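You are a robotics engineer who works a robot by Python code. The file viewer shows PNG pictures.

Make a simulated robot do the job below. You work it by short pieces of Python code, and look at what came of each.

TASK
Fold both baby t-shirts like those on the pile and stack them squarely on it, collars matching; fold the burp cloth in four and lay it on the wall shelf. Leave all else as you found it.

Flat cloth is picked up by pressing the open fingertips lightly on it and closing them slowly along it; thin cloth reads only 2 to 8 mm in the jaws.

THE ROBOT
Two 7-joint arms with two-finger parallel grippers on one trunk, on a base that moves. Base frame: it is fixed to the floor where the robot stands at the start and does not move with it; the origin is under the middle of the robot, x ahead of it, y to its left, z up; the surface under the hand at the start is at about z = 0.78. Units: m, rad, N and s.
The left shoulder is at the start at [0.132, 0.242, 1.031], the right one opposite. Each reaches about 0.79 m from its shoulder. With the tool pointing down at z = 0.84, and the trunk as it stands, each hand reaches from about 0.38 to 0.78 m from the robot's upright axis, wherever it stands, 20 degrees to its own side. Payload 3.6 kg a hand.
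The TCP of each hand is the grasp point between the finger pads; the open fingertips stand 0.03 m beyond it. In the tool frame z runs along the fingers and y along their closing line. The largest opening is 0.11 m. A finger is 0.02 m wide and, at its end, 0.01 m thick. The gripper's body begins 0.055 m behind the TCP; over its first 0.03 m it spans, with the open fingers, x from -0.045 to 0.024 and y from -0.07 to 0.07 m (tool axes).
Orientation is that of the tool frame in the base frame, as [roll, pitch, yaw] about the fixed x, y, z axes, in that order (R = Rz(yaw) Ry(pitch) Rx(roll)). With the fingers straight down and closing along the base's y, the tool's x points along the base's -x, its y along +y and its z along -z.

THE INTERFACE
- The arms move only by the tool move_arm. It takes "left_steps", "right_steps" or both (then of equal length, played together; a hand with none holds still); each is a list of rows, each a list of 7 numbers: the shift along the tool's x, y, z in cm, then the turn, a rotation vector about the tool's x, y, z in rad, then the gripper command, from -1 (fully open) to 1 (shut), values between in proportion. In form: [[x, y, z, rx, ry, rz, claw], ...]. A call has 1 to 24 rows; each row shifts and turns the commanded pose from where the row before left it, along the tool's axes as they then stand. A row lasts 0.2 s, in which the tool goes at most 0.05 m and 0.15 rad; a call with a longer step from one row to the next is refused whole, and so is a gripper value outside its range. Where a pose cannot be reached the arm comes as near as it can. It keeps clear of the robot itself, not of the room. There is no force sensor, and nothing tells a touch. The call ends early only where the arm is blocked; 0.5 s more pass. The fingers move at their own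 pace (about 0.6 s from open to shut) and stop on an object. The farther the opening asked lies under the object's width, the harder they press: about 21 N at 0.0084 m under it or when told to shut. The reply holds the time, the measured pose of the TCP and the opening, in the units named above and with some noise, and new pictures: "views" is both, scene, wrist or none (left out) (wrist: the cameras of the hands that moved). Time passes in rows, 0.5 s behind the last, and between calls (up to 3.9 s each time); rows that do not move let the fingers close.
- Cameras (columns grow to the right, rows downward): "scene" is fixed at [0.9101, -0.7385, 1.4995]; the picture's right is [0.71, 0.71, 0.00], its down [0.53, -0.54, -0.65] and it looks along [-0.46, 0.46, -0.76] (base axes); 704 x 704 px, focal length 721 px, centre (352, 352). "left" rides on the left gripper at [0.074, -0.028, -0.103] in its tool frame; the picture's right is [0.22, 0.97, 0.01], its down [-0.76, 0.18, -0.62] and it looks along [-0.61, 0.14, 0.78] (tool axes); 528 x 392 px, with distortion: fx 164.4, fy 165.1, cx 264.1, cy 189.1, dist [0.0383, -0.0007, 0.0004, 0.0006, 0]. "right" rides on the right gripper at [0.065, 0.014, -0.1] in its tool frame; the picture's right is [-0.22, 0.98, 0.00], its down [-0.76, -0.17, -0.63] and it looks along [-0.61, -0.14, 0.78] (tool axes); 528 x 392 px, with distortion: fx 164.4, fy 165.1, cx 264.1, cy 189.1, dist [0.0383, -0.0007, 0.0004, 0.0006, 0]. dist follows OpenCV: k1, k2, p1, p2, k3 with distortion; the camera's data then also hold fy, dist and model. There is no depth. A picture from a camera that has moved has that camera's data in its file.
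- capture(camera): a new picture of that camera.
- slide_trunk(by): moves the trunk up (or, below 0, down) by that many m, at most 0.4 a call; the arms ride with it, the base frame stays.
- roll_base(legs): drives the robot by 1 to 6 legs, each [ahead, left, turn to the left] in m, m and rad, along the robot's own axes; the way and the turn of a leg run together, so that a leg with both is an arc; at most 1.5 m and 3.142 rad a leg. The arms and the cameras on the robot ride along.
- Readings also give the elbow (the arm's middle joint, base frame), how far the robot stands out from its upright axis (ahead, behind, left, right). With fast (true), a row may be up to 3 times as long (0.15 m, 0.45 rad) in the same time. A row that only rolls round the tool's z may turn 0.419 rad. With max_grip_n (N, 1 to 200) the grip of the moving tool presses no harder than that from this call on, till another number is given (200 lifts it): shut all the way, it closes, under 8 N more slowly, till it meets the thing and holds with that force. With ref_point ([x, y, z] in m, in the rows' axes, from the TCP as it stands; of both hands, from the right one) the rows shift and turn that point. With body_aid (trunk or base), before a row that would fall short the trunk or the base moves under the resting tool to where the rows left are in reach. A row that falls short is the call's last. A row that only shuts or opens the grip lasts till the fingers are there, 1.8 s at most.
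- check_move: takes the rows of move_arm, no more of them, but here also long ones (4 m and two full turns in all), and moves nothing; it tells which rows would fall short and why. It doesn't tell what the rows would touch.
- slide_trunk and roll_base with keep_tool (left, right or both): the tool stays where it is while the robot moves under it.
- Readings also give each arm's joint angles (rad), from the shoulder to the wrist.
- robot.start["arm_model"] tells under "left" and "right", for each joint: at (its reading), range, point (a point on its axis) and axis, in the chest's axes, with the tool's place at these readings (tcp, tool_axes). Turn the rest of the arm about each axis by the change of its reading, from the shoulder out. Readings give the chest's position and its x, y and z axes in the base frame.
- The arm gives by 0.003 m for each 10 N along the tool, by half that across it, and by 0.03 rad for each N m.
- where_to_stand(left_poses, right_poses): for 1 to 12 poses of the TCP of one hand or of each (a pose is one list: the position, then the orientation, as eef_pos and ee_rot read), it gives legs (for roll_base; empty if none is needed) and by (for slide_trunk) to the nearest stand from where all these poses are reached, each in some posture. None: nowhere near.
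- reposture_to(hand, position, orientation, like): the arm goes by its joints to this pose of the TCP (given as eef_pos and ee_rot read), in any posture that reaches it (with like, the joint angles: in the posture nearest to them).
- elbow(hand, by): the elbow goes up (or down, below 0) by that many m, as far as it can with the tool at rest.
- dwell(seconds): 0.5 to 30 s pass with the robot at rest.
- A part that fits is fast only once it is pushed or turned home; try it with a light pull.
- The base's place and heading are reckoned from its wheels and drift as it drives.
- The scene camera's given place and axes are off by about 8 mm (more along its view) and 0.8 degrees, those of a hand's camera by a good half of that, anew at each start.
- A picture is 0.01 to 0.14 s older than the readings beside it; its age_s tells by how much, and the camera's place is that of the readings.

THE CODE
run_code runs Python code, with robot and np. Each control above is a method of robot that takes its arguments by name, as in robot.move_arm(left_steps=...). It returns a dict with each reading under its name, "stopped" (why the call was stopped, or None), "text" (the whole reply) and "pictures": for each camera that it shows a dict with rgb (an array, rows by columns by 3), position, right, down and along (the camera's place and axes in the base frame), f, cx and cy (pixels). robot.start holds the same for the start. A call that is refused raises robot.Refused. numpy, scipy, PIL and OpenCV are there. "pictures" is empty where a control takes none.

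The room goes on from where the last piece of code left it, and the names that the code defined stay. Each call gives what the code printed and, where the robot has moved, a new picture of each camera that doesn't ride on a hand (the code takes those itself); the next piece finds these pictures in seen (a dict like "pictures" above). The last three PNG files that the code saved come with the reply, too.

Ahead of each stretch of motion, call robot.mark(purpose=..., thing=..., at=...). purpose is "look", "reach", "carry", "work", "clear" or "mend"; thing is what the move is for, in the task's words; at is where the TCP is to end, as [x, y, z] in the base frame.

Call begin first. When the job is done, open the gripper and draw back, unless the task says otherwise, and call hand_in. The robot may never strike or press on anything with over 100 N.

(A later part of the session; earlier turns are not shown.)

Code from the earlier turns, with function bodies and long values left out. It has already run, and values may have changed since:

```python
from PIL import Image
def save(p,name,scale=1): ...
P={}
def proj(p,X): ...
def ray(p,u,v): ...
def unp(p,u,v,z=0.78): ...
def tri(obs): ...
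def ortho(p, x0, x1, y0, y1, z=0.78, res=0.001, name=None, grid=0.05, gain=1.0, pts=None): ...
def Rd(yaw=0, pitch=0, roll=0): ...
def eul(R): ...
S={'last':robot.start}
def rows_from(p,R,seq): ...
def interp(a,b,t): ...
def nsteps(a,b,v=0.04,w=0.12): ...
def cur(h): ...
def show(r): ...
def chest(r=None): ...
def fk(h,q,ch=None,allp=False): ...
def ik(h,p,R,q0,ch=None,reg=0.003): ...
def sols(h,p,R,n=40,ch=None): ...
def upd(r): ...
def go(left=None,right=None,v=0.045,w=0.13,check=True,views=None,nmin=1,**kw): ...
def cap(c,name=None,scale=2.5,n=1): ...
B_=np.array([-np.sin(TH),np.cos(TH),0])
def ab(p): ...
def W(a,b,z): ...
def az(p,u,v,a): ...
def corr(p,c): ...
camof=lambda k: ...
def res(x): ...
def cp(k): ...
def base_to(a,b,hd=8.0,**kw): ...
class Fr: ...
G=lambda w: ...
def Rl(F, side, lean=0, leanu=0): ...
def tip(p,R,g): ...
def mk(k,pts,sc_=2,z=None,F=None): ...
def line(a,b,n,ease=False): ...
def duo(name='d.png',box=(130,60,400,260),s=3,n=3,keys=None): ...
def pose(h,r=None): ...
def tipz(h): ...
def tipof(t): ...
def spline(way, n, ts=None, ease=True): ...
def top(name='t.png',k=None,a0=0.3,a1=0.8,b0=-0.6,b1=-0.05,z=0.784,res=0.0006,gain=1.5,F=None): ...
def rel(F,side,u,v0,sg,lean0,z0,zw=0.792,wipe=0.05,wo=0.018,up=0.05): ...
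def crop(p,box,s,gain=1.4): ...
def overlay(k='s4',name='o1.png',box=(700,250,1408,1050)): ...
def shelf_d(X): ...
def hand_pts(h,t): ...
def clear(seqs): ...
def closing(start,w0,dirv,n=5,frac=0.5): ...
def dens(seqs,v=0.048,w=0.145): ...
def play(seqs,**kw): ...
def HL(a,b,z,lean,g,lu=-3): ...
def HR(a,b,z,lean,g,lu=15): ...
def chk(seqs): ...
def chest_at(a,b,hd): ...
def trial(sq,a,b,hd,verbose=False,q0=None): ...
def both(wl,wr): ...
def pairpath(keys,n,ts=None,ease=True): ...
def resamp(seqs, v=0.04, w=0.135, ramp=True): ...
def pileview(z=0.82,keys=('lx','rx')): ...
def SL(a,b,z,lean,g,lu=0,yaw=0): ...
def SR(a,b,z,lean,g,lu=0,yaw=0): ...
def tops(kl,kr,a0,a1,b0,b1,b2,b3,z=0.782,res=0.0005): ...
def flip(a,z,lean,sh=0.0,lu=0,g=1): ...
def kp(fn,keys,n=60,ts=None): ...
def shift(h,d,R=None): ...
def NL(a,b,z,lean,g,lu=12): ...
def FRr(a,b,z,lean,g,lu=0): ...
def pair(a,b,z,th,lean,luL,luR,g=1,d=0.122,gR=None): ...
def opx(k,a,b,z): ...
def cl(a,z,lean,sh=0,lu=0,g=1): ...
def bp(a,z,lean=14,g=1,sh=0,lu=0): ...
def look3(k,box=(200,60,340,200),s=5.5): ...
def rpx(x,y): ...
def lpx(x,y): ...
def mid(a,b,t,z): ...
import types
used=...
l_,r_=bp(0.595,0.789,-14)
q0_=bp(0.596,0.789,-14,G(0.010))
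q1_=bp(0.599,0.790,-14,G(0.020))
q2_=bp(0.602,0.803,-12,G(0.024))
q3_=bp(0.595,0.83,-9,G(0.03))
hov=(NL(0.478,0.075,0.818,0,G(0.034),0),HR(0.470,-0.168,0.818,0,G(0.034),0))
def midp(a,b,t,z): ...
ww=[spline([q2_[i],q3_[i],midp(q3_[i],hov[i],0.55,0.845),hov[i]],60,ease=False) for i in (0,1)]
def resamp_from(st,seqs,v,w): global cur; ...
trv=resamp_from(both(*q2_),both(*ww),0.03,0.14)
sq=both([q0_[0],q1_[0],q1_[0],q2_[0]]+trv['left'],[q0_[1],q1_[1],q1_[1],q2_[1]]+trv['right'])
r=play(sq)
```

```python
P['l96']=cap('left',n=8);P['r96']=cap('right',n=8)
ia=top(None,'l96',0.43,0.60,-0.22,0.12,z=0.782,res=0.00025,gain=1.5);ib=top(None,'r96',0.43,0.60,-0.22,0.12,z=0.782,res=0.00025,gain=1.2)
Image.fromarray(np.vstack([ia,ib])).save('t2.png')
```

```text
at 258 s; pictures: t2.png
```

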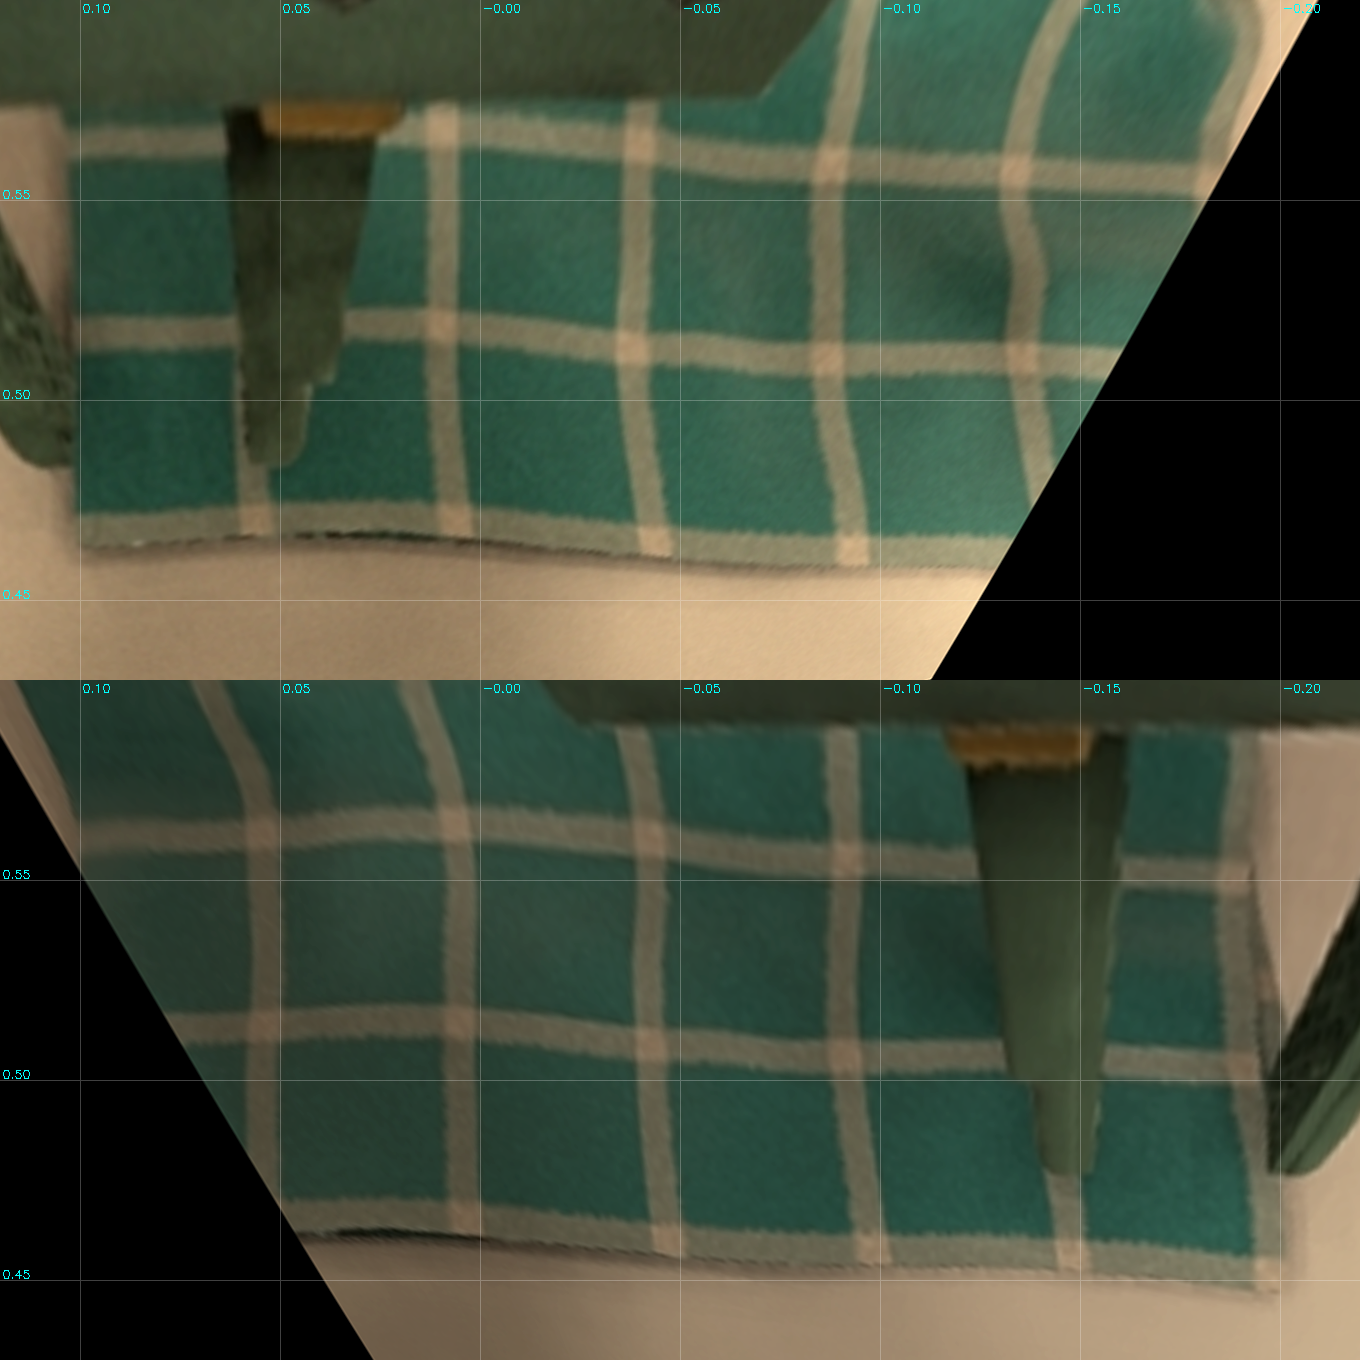

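```python
P['s96']=cap('scene',n=8)
ia=top(None,'s96',0.42,0.66,-0.22,0.16,z=0.784,res=0.0003,gain=1.6)
Image.fromarray(ia).save('t.png')
ia=top(None,'l96',0.42,0.66,-0.22,0.0,z=0.786,res=0.0003,gain=1.5);ib=top(None,'r96',0.42,0.66,-0.10,0.12,z=0.786,res=0.0003,gain=1.2)
Image.fromarray(np.hstack([ib,ia])).save('t2.png')
for d,ll,lr in [(0.113,-3,15),(0.113,-5,10),(0.113,-5,5),(0.113,-8,8),(0.113,0,0)]:
    l_,r_=HL(0.487+d,-0.046,0.80,0,G(0.034),ll),HR(0.487,-0.046,0.80,0,G(0.034),lr)
    lm=SL(0.56,0.06,0.85,0,G(0.034))
    print(d,ll,lr);sq=both([lm,l_],[HR(0.48,-0.12,0.83,0,G(0.034),lr/2),r_]);chk(sq);clear(both([l_],[r_]))
```

```text
0.113 -3 15
every row is in reach
left shelf 0.099 table 0.105 wall 0.244
right shelf 0.273 table 0.097 wall 0.442
hands 0.051
0.113 -5 10
every row is in reach
left shelf 0.092 table 0.104 wall 0.24
right shelf 0.254 table 0.101 wall 0.433
hands 0.046
0.113 -5 5
every row is in reach
left shelf 0.092 table 0.104 wall 0.24
right shelf 0.235 table 0.104 wall 0.426
hands 0.038
0.113 -8 8
every row is in reach
left shelf 0.083 table 0.102 wall 0.233
right shelf 0.246 table 0.102 wall 0.43
hands 0.048
0.113 0 0
every row is in reach
left shelf 0.109 table 0.106 wall 0.251
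right shelf 0.216 table 0.106 wall 0.41
hands 0.007
at 258 s; pictures: scene, t.png, t2.png
```

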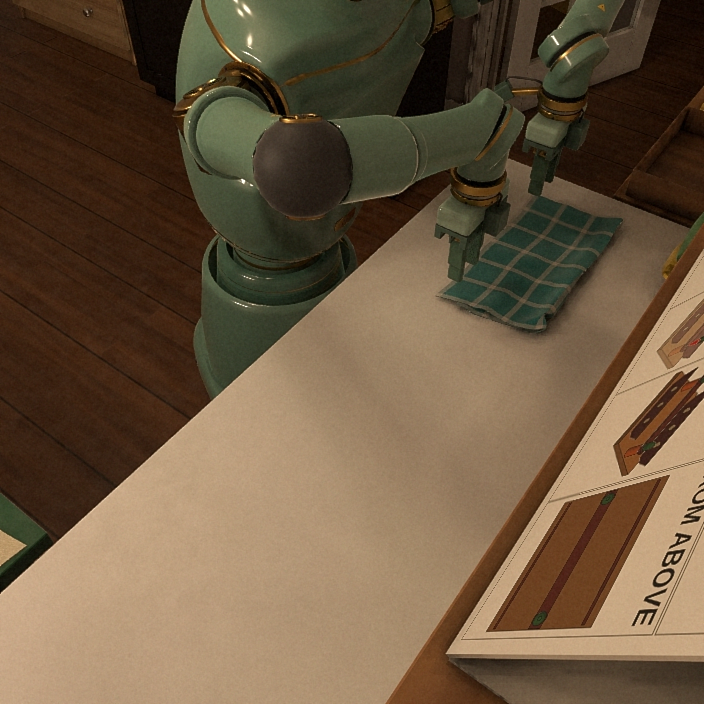

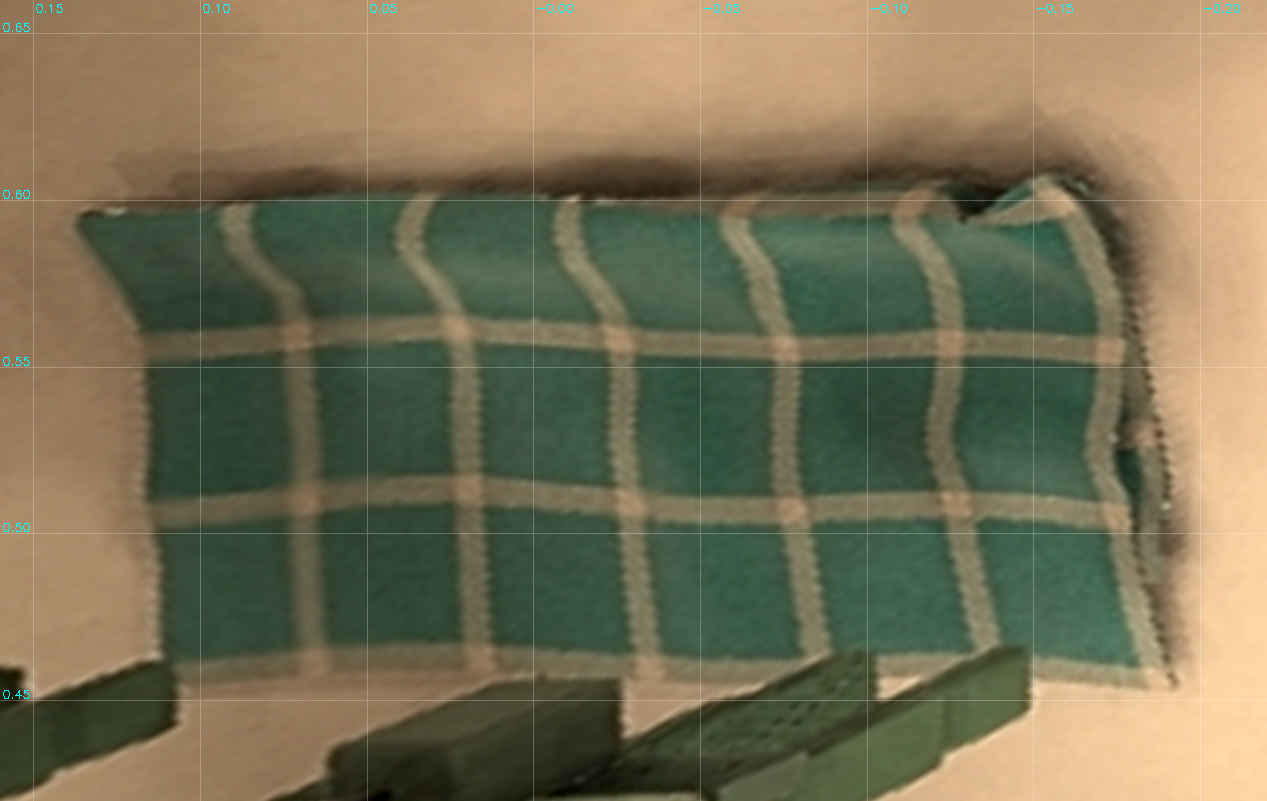

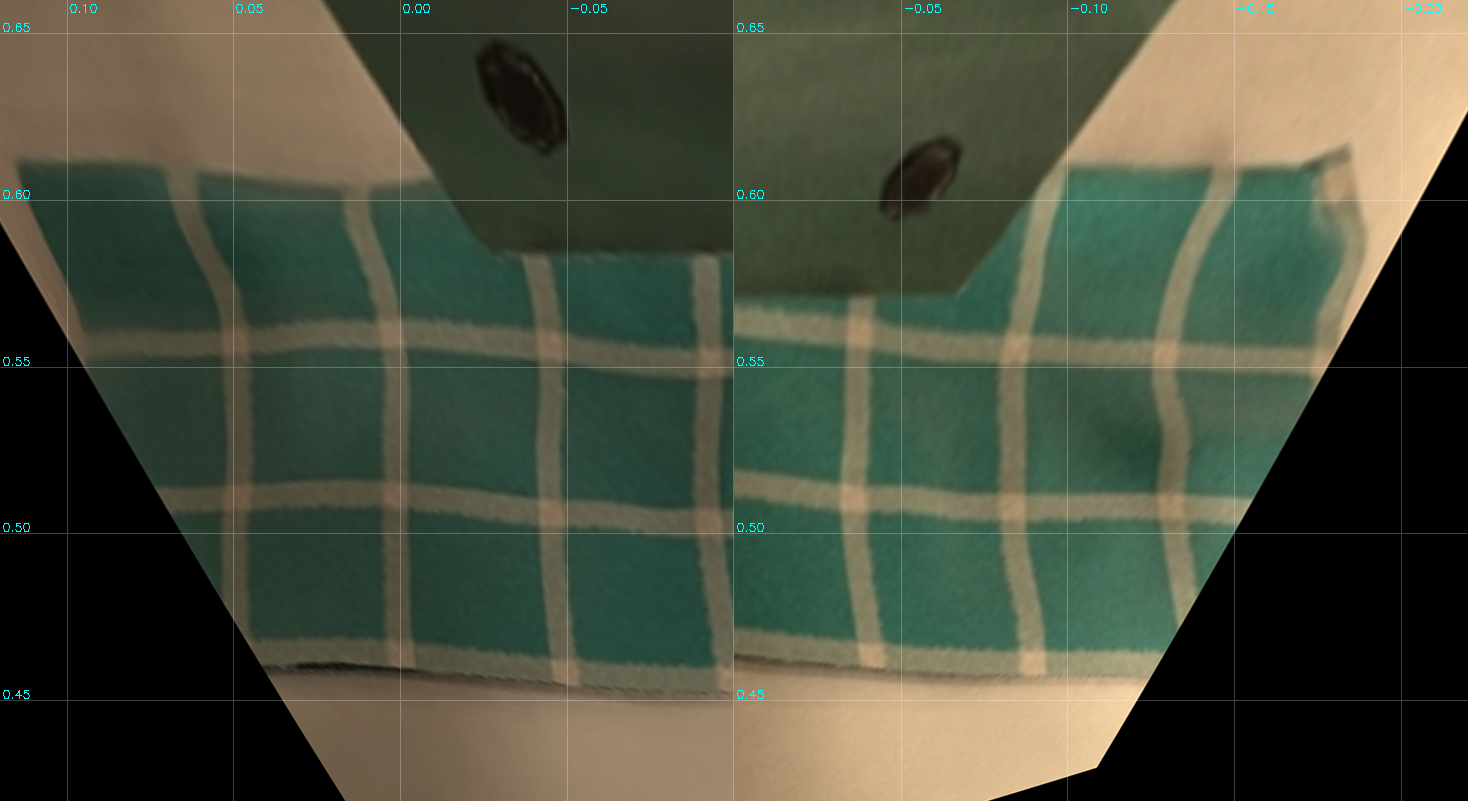

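```python
gl=HL(0.595,-0.046,0.818,0,G(0.034),-3);gr=HR(0.479,-0.046,0.818,0,G(0.034),4)
wl_=spline([cur('left'),SL(0.565,0.05,0.84,0,G(0.034)),gl],80,ts=[0,0.5,1],ease=False)
wr_=spline([cur('right'),HR(0.472,-0.14,0.825,0,G(0.034),1),gr],80,ts=[0,0.5,1],ease=False)
sq=resamp(both(wl_,wr_),0.04,0.143);print(len(sq['left']));clear(sq)
print(min(np.linalg.norm(X-Y)-r-q for a,b in zip(sq['left'],sq['right']) for X,r in hand_pts('left',a) for Y,q in hand_pts('right',b)))
chk({h:s[:24] for h,s in sq.items()});print(trial(sq,0.021,-0.058,7.9))
```

```text
24
left shelf 0.096 table 0.123 wall 0.249
right shelf 0.229 table 0.122 wall 0.427
hands 0.032
0.032447301995169264
every row is in reach
[('l', np.float64(0.0), array([0.55, 0.89, 0.36, 1.16])), ('r', np.float64(0.0), array([0.56, 1.42, 0.35, 0.94]))]
at 258 s; pictures: scene
```

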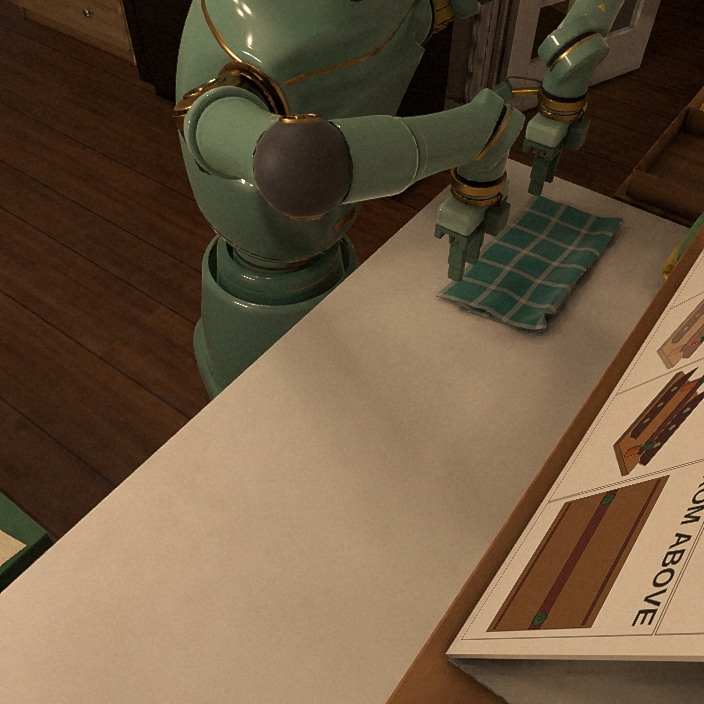

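```python
robot.mark(purpose='reach',thing='burp cloth',at=[float(x) for x in gr[0]])
r=play(sq);show(r)
P['l97']=cap('left',n=4);P['r97']=cap('right',n=4)
ia=top(None,'l97',0.50,0.66,-0.23,0.13,z=0.783,res=0.00028,gain=1.5);ib=top(None,'r97',0.42,0.58,-0.23,0.13,z=0.783,res=0.00028,gain=1.2)
Image.fromarray(np.vstack([ia,ib])).save('t2.png');print(ab(tipz('left')).round(4),ab(tipz('right')).round(4))
```

```text
left [0.5963 0.0357 0.8461] [-3.138  0.059  0.135] w 0.0332 elb [0.446 0.267 0.967] q [ 1.81  0.14 -1.26  1.38  2.33 -2.36 -1.05]
right [0.4791 0.0216 0.8478] [ 3.138  0.072 -3.002] w 0.0332 elb [ 0.489 -0.255  1.128] q [ 2.39  0.16 -1.88  1.92  2.28 -1.44  2.06]
t 263.5 stopped None base [0.0286, -0.0541, 0.138] trunk [-0.118, 0.645] chest [0.1543, -0.0337, 1.0039]
[ 0.5937 -0.0475  0.8162] [ 0.4796 -0.0452  0.8179]
at 263 s; pictures: scene, t2.png
```

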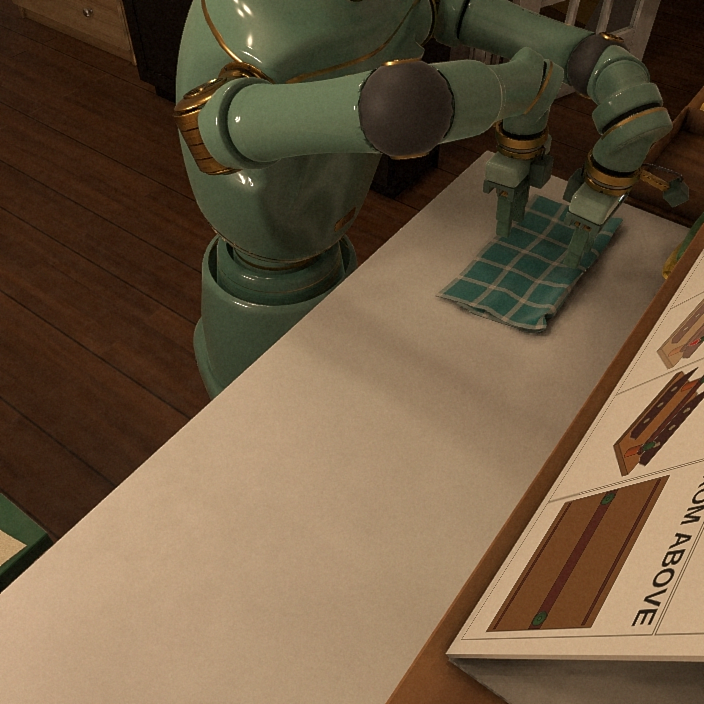

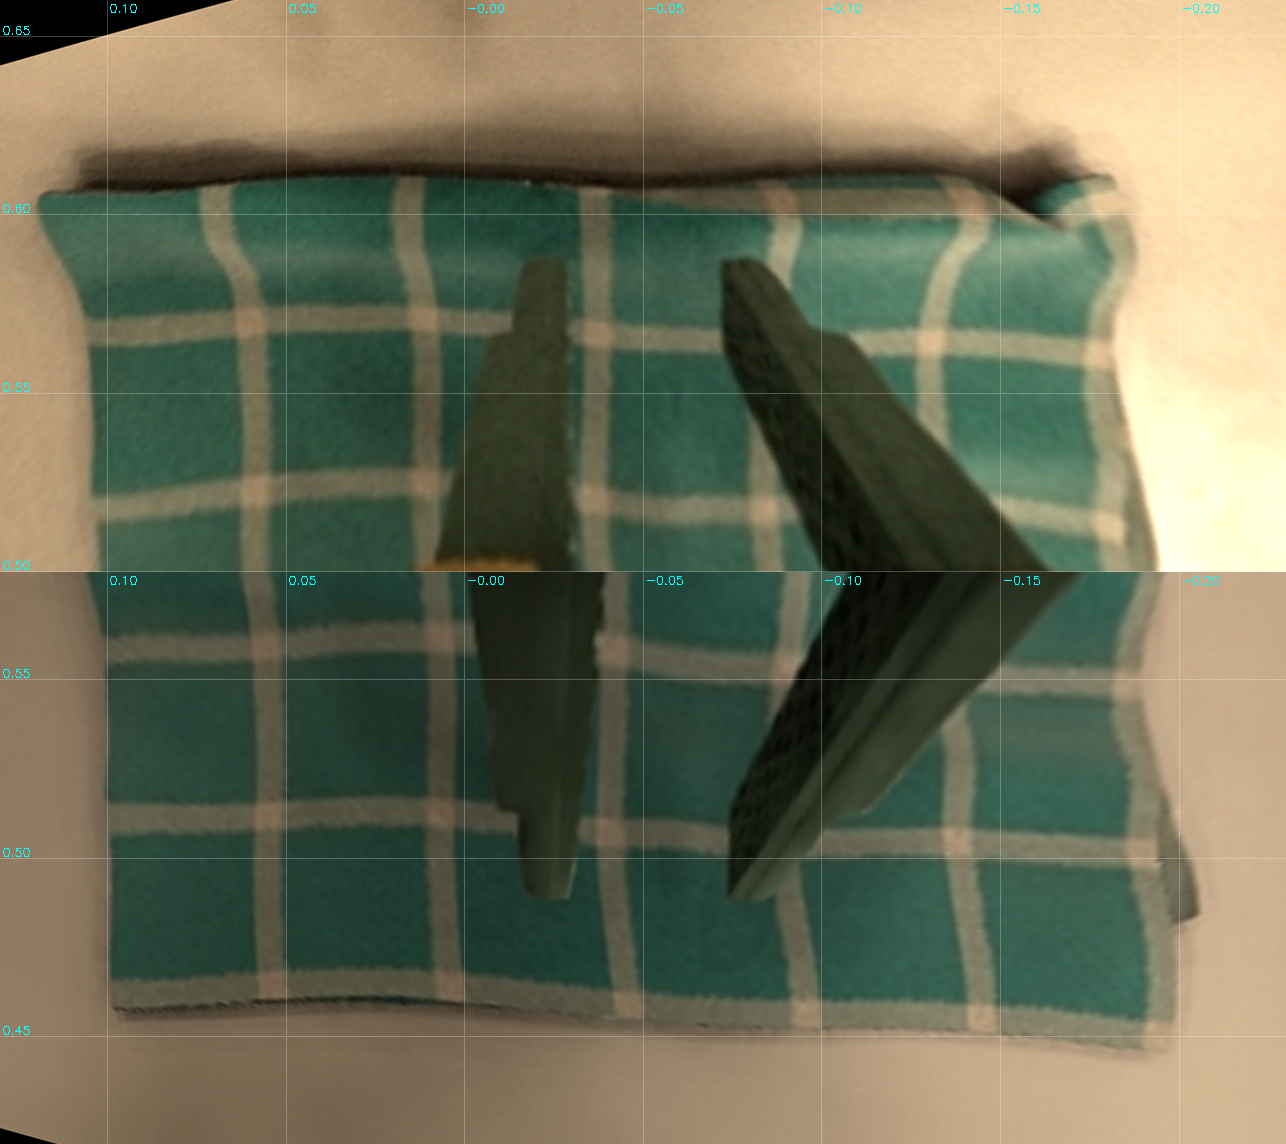

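```python
w0=0.034
dl=[HL(0.594,-0.041,z,0,G(w0),-3) for z in (0.800,0.788,0.781,0.778,0.778)]
dr=[HR(0.478,-0.048,z,0,G(w0),4) for z in (0.801,0.790,0.783,0.7798,0.7798)]
sq=both(dl+closing(dl[-1],w0,B_,6,0),dr+closing(dr[-1],w0,B_,6,0))
robot.mark(purpose='reach',thing='burp cloth',at=[float(x) for x in dr[-1][0]])
r=play(sq,press=('left','right'));show(r)
print(ab(tipz('left')).round(4),ab(tipz('right')).round(4))
duo('d.png',(90,40,440,240),2.6,keys=['l98','r98'])
P['s98']=cap('scene',n=4)
Image.fromarray(crop(P['s98'],(430,170,660,360),5,1.6)).save('c.png')
```

```text
left [0.596  0.0427 0.8102] [3.14 0.05 0.14] w 0.0 elb [0.44  0.274 0.938] q [ 1.71  0.16 -1.24  1.42  2.2  -2.32 -1.09]
right [0.4775 0.0191 0.8128] [-3.14   0.077 -3.   ] w 0.007 elb [ 0.497 -0.25   1.109] q [ 2.33  0.15 -1.93  1.95  2.17 -1.39  2.09]
t 272.0 stopped None base [0.0286, -0.0541, 0.138] trunk [-0.118, 0.645] chest [0.1538, -0.0334, 1.004]
[ 0.5946 -0.0407  0.7802] [ 0.4778 -0.0476  0.7829]
at 272 s; pictures: scene, d.png, c.png
```

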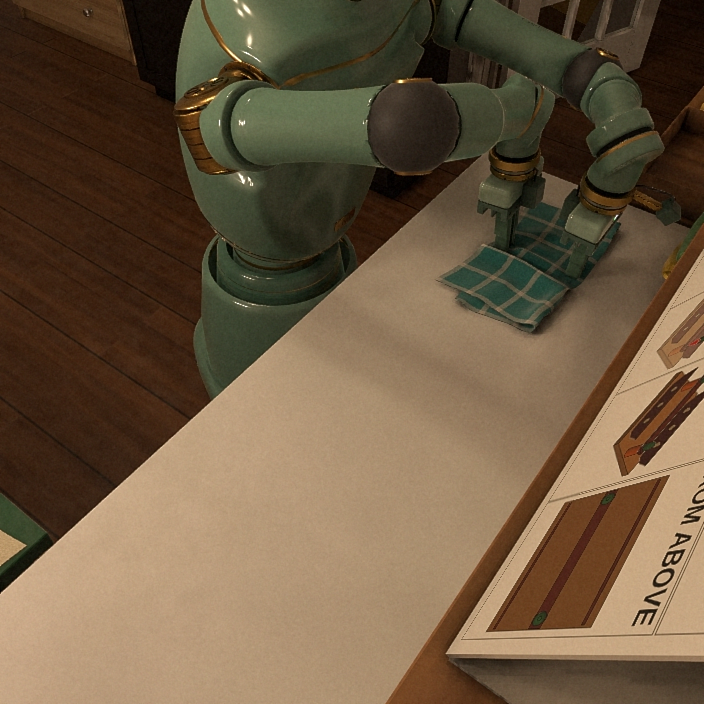

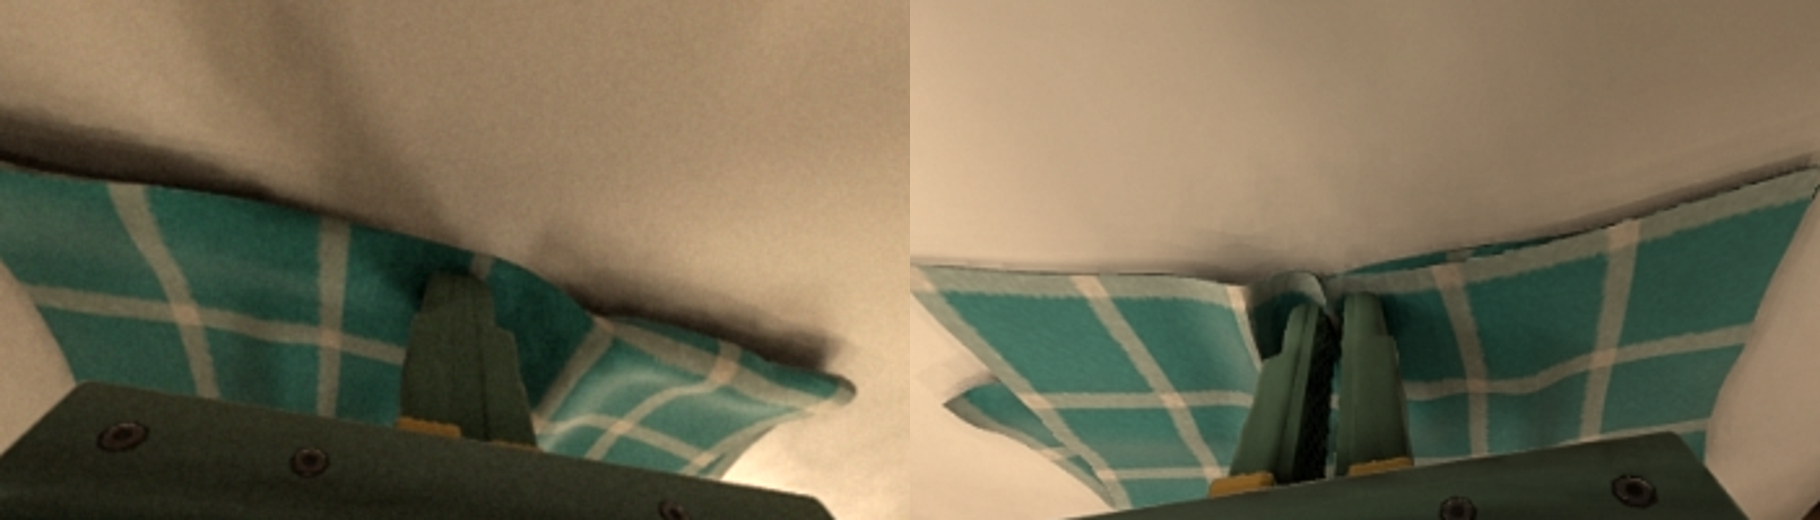

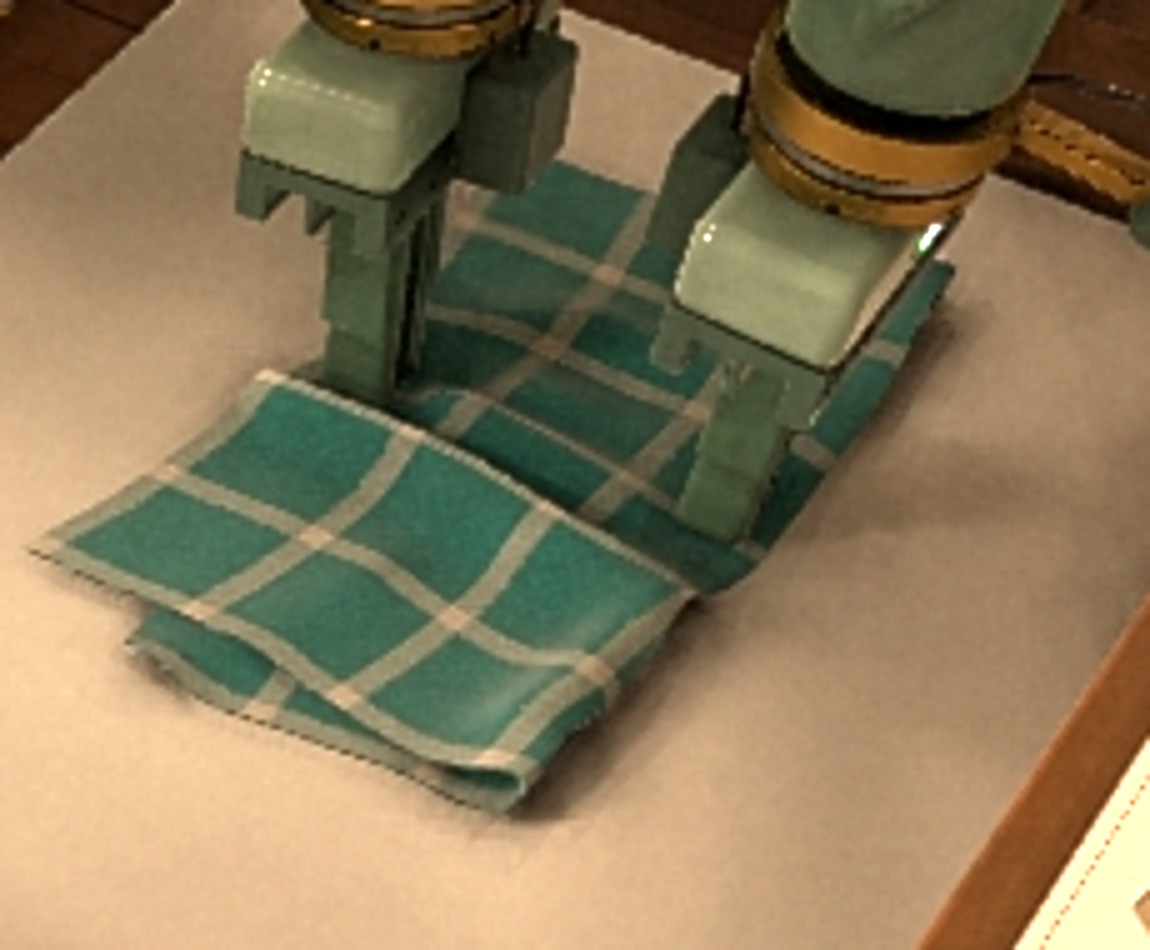

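```python
P['l98']=cap('left',n=8);P['r98']=cap('right',n=8)
Image.fromarray(np.hstack([crop(P['l98'],(215,110,345,215),6.5,1.7),crop(P['r98'],(185,110,315,215),6.5,1.5)])).save('b.png')
ia=top(None,'l98',0.52,0.66,-0.23,0.13,z=0.783,res=0.00028,gain=1.6);ib=top(None,'r98',0.42,0.56,-0.23,0.13,z=0.783,res=0.00028,gain=1.3)
Image.fromarray(np.vstack([ia,ib])).save('t2.png')
P['s98']=cap('scene',n=8)
top('t.png','s98',0.42,0.66,-0.22,0.16,z=0.784,res=0.0003,gain=1.6)
print(S['last']['text'][:600])
```

```text
t: 272.0
left_eef_pos: [0.596, 0.0427, 0.8102]
left_ee_rot: [3.14, 0.05, 0.14]
left_grip_width: 0.0
left_joint angles: [1.712, 0.164, -1.244, 1.415, 2.204, -2.318, -1.091]
left_elbow: [0.4399, 0.274, 0.9379]
right_eef_pos: [0.4775, 0.0191, 0.8128]
right_ee_rot: [-3.14, 0.077, -3.0]
right_grip_width: 0.007
right_joint angles: [2.332, 0.148, -1.932, 1.946, 2.166, -1.389, 2.087]
right_elbow: [0.4969, -0.25, 1.1091]
left joints allow a turn about the tool's z of: [2.094, -4.887]
right joints allow a turn about the tool's z of: [1.745, -5.76]
trunk travel left (down, up): [-0.118, 0.645]
robot x, y
at 272 s; pictures: b.png, t2.png, t.png
```

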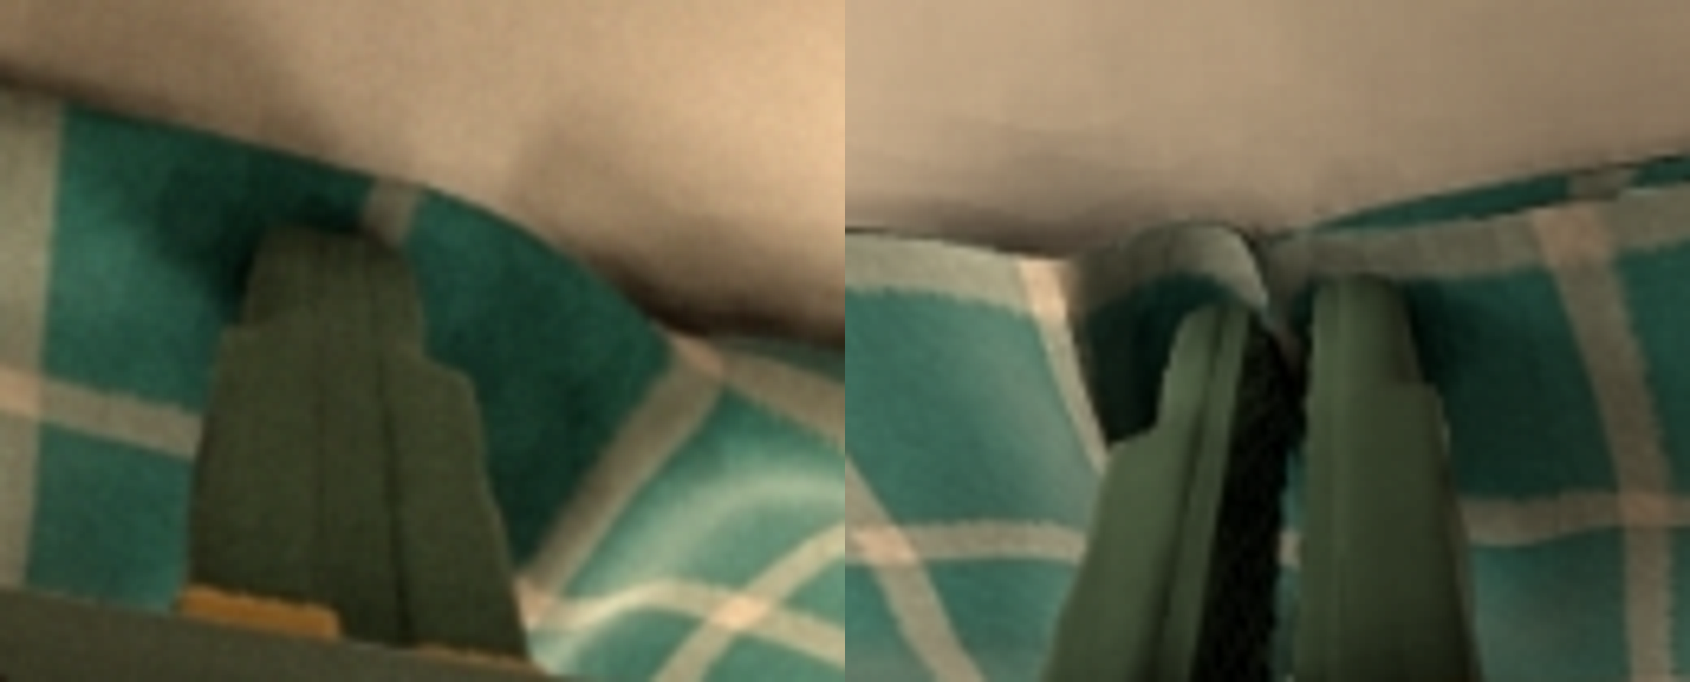

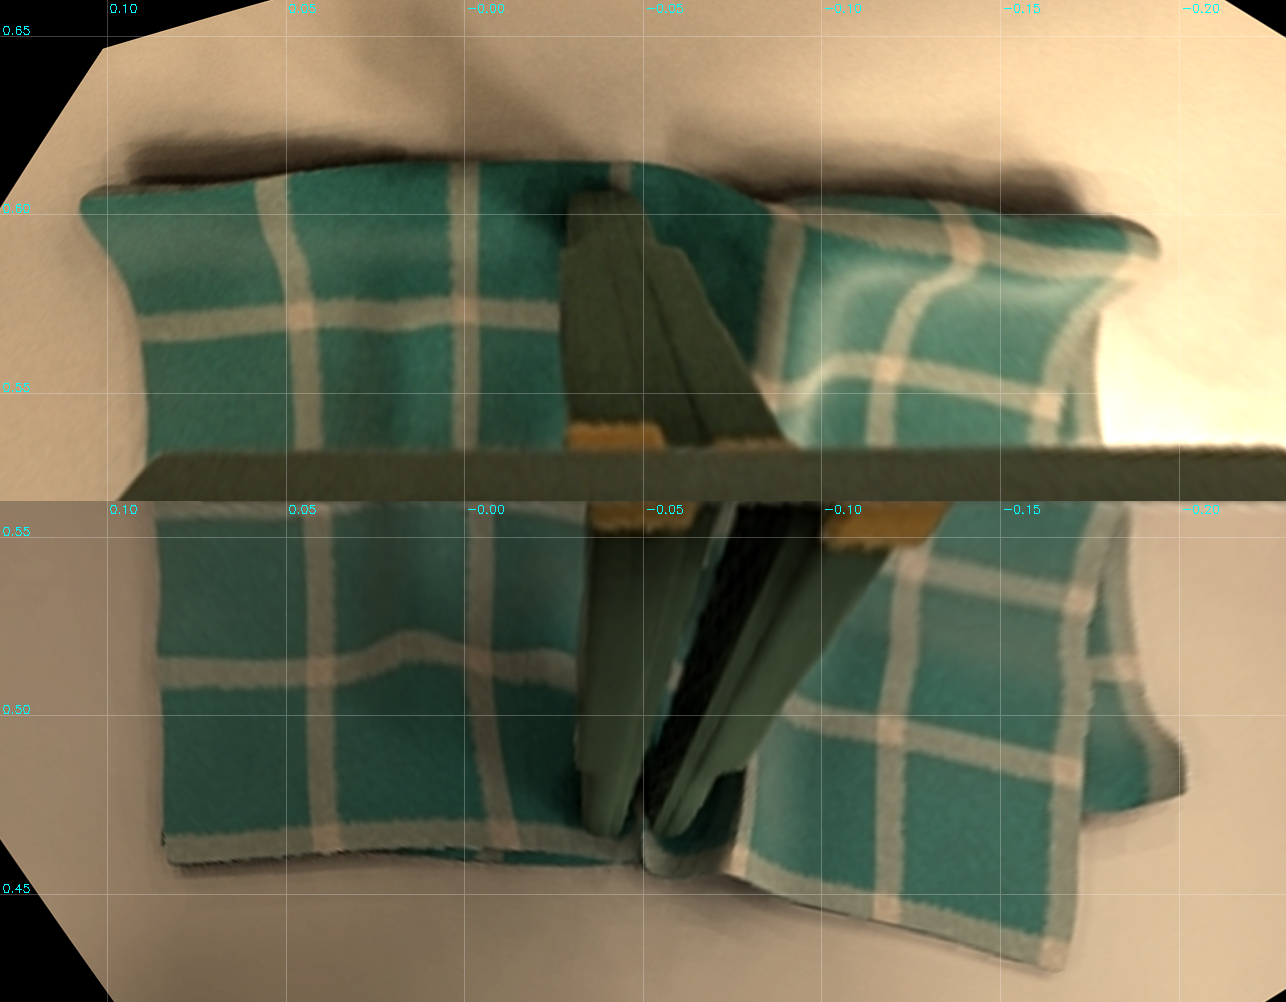

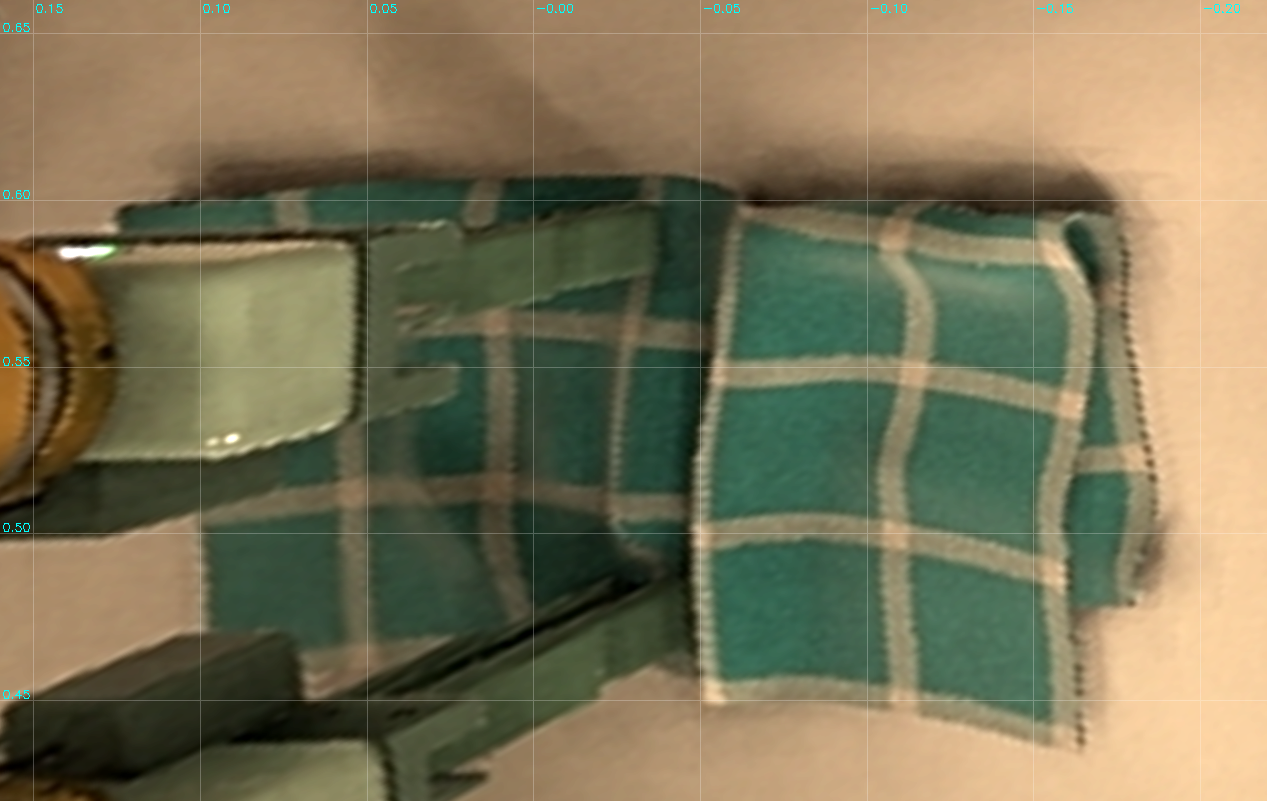

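```python
ws=[0.012,0.022,0.033,0.044,0.055,0.066,0.076]
sq=both([HL(0.594,-0.041,0.7788,0,G(w),-3) for w in ws],[HR(0.478,-0.048,0.7808,0,G(w),4) for w in ws])
robot.mark(purpose='mend',thing='burp cloth',at=[float(x) for x in sq['right'][-1][0]])
r=play(sq,press=('left','right'));show(r)
def look2(k):
    P['l'+k]=cap('left',n=4);P['r'+k]=cap('right',n=4);P['s'+k]=cap('scene',n=4)
    ia=top(None,'l'+k,0.52,0.66,-0.23,0.13,z=0.783,res=0.00028,gain=1.6);ib=top(None,'r'+k,0.42,0.56,-0.23,0.13,z=0.783,res=0.00028,gain=1.3)
    Image.fromarray(np.vstack([ia,ib])).save('t2.png')
    Image.fromarray(crop(P['s'+k],(420,170,660,360),5,1.6)).save('c.png')
    print(ab(tipz('left')).round(4),ab(tipz('right')).round(4))
look2('99')
```

```text
left [0.5955 0.0424 0.8104] [3.142 0.05  0.141] w 0.0756 elb [0.44  0.273 0.938] q [ 1.72  0.16 -1.25  1.42  2.21 -2.32 -1.09]
right [0.4776 0.0193 0.8131] [-3.136  0.078 -2.997] w 0.0756 elb [ 0.497 -0.249  1.109] q [ 2.33  0.15 -1.93  1.94  2.17 -1.39  2.09]
t 273.5 stopped None base [0.0286, -0.0541, 0.138] trunk [-0.118, 0.645] chest [0.1538, -0.0333, 1.004]
[ 0.5941 -0.0409  0.7804] [ 0.478  -0.0475  0.7832]
at 274 s; pictures: scene, t2.png, c.png
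```

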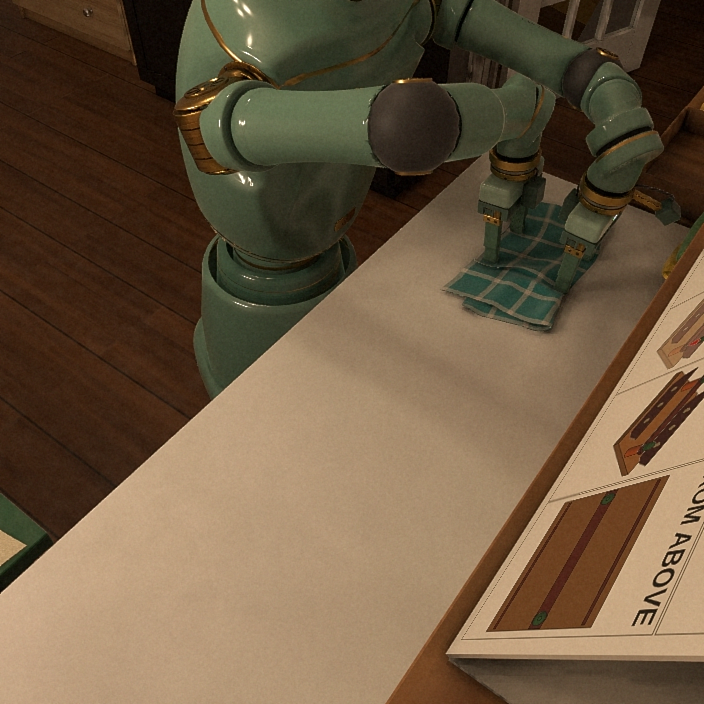

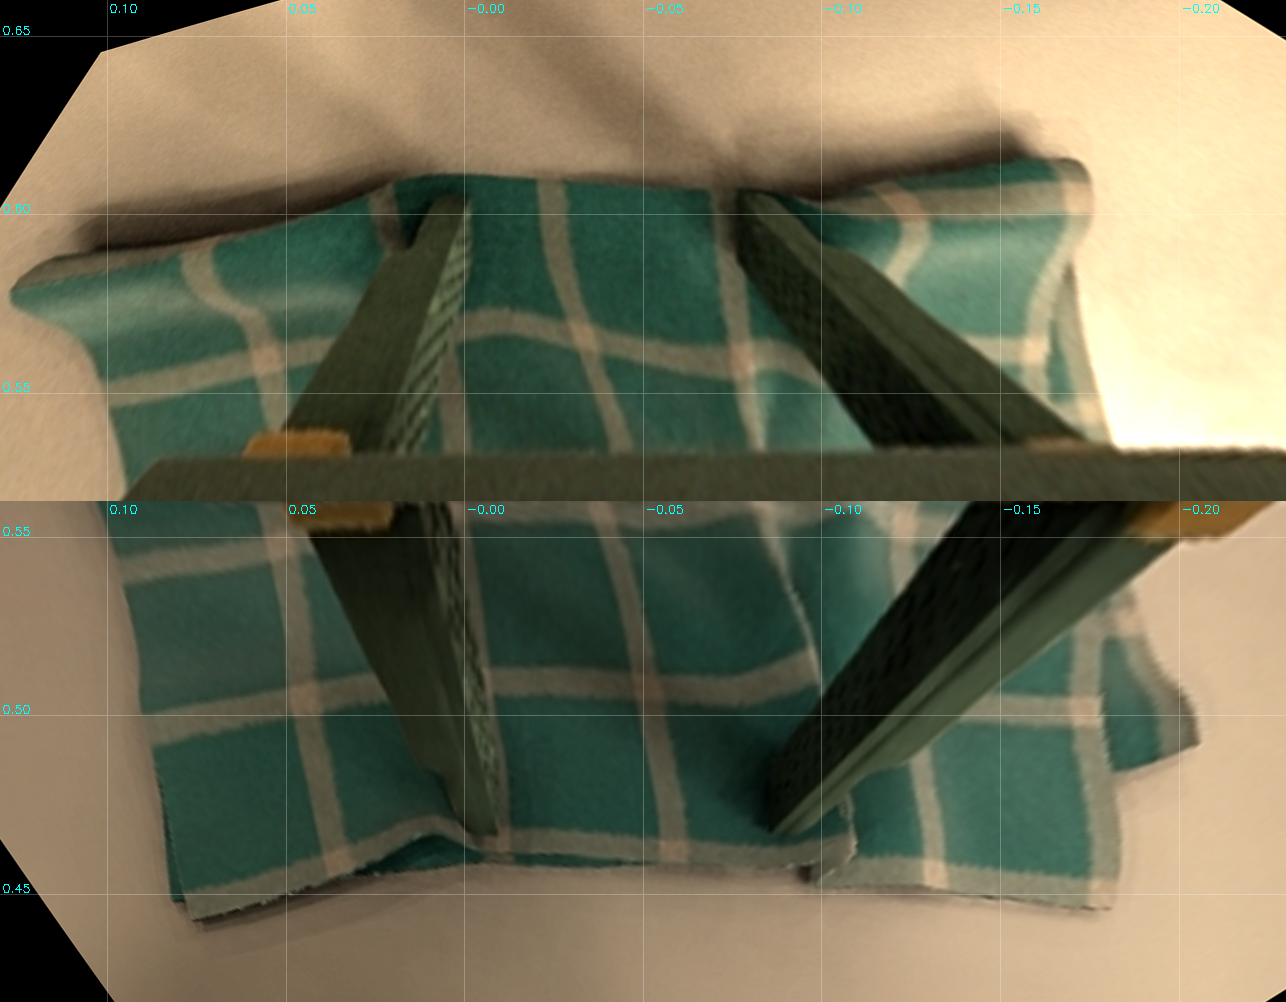

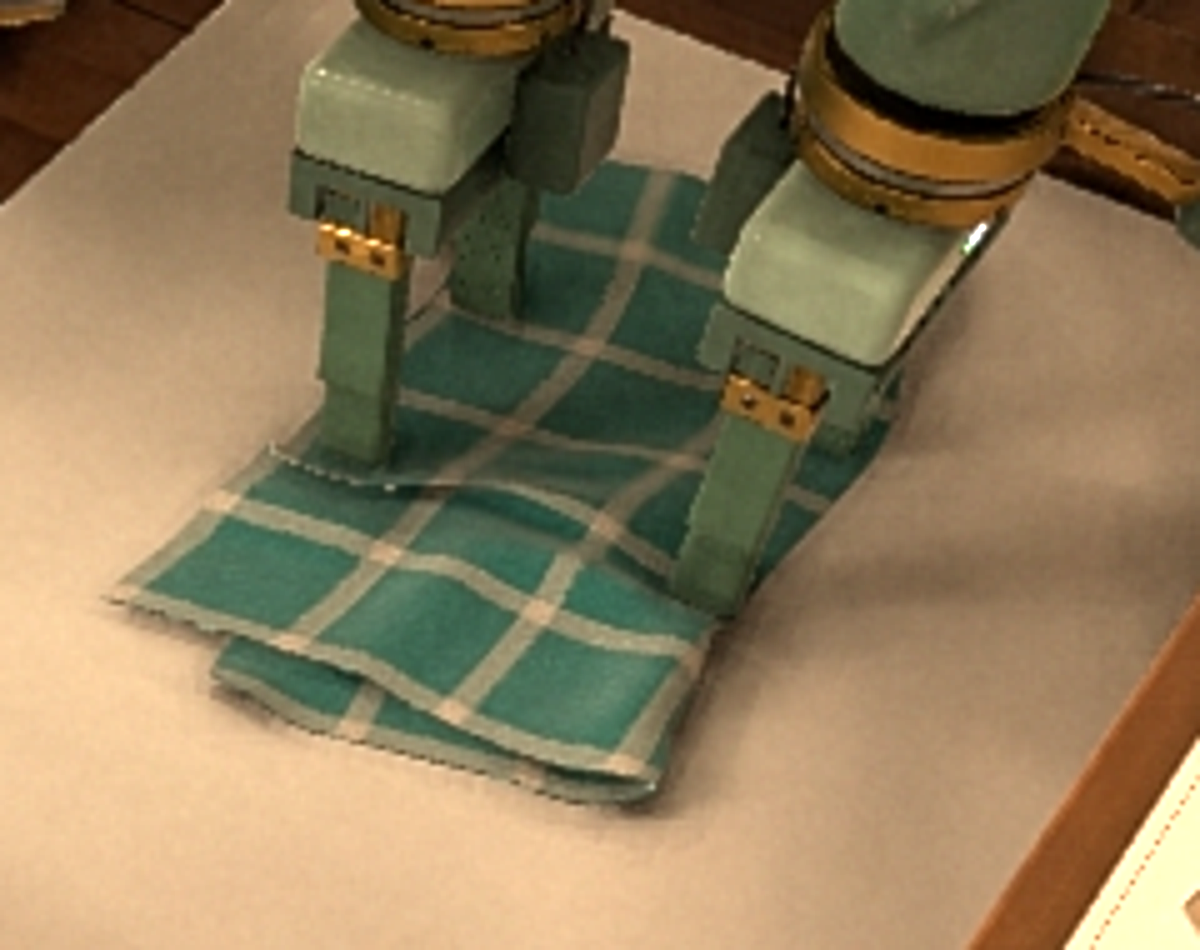

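```python
sq=both([HL(0.594,-0.041,0.786,0,G(0.076),-3),HL(0.594,-0.038,0.798,0,G(0.073),-3),HL(0.593,-0.031,0.806,0,G(0.068),-3)],
        [HR(0.478,-0.048,0.788,0,G(0.076),4),HR(0.478,-0.050,0.800,0,G(0.073),4),HR(0.478,-0.057,0.808,0,G(0.068),4)])
robot.mark(purpose='mend',thing='burp cloth',at=[float(x) for x in sq['right'][-1][0]])
r=play(sq);show(r)
look2('100')
```

```text
left [0.5939 0.0526 0.836 ] [-3.14   0.052  0.136] w 0.0675 elb [0.441 0.284 0.959] q [ 1.78  0.2  -1.26  1.44  2.3  -2.34 -1.06]
right [0.4792 0.0103 0.8383] [-3.134  0.07  -2.997] w 0.0675 elb [ 0.491 -0.262  1.125] q [ 2.39  0.18 -1.91  1.96  2.25 -1.43  2.06]
t 275.2 stopped None base [0.0286, -0.0541, 0.138] trunk [-0.118, 0.645] chest [0.1543, -0.0334, 1.0036]
[ 0.5939 -0.0305  0.806 ] [ 0.4781 -0.0567  0.8084]
at 275 s; pictures: scene, t2.png, c.png
```

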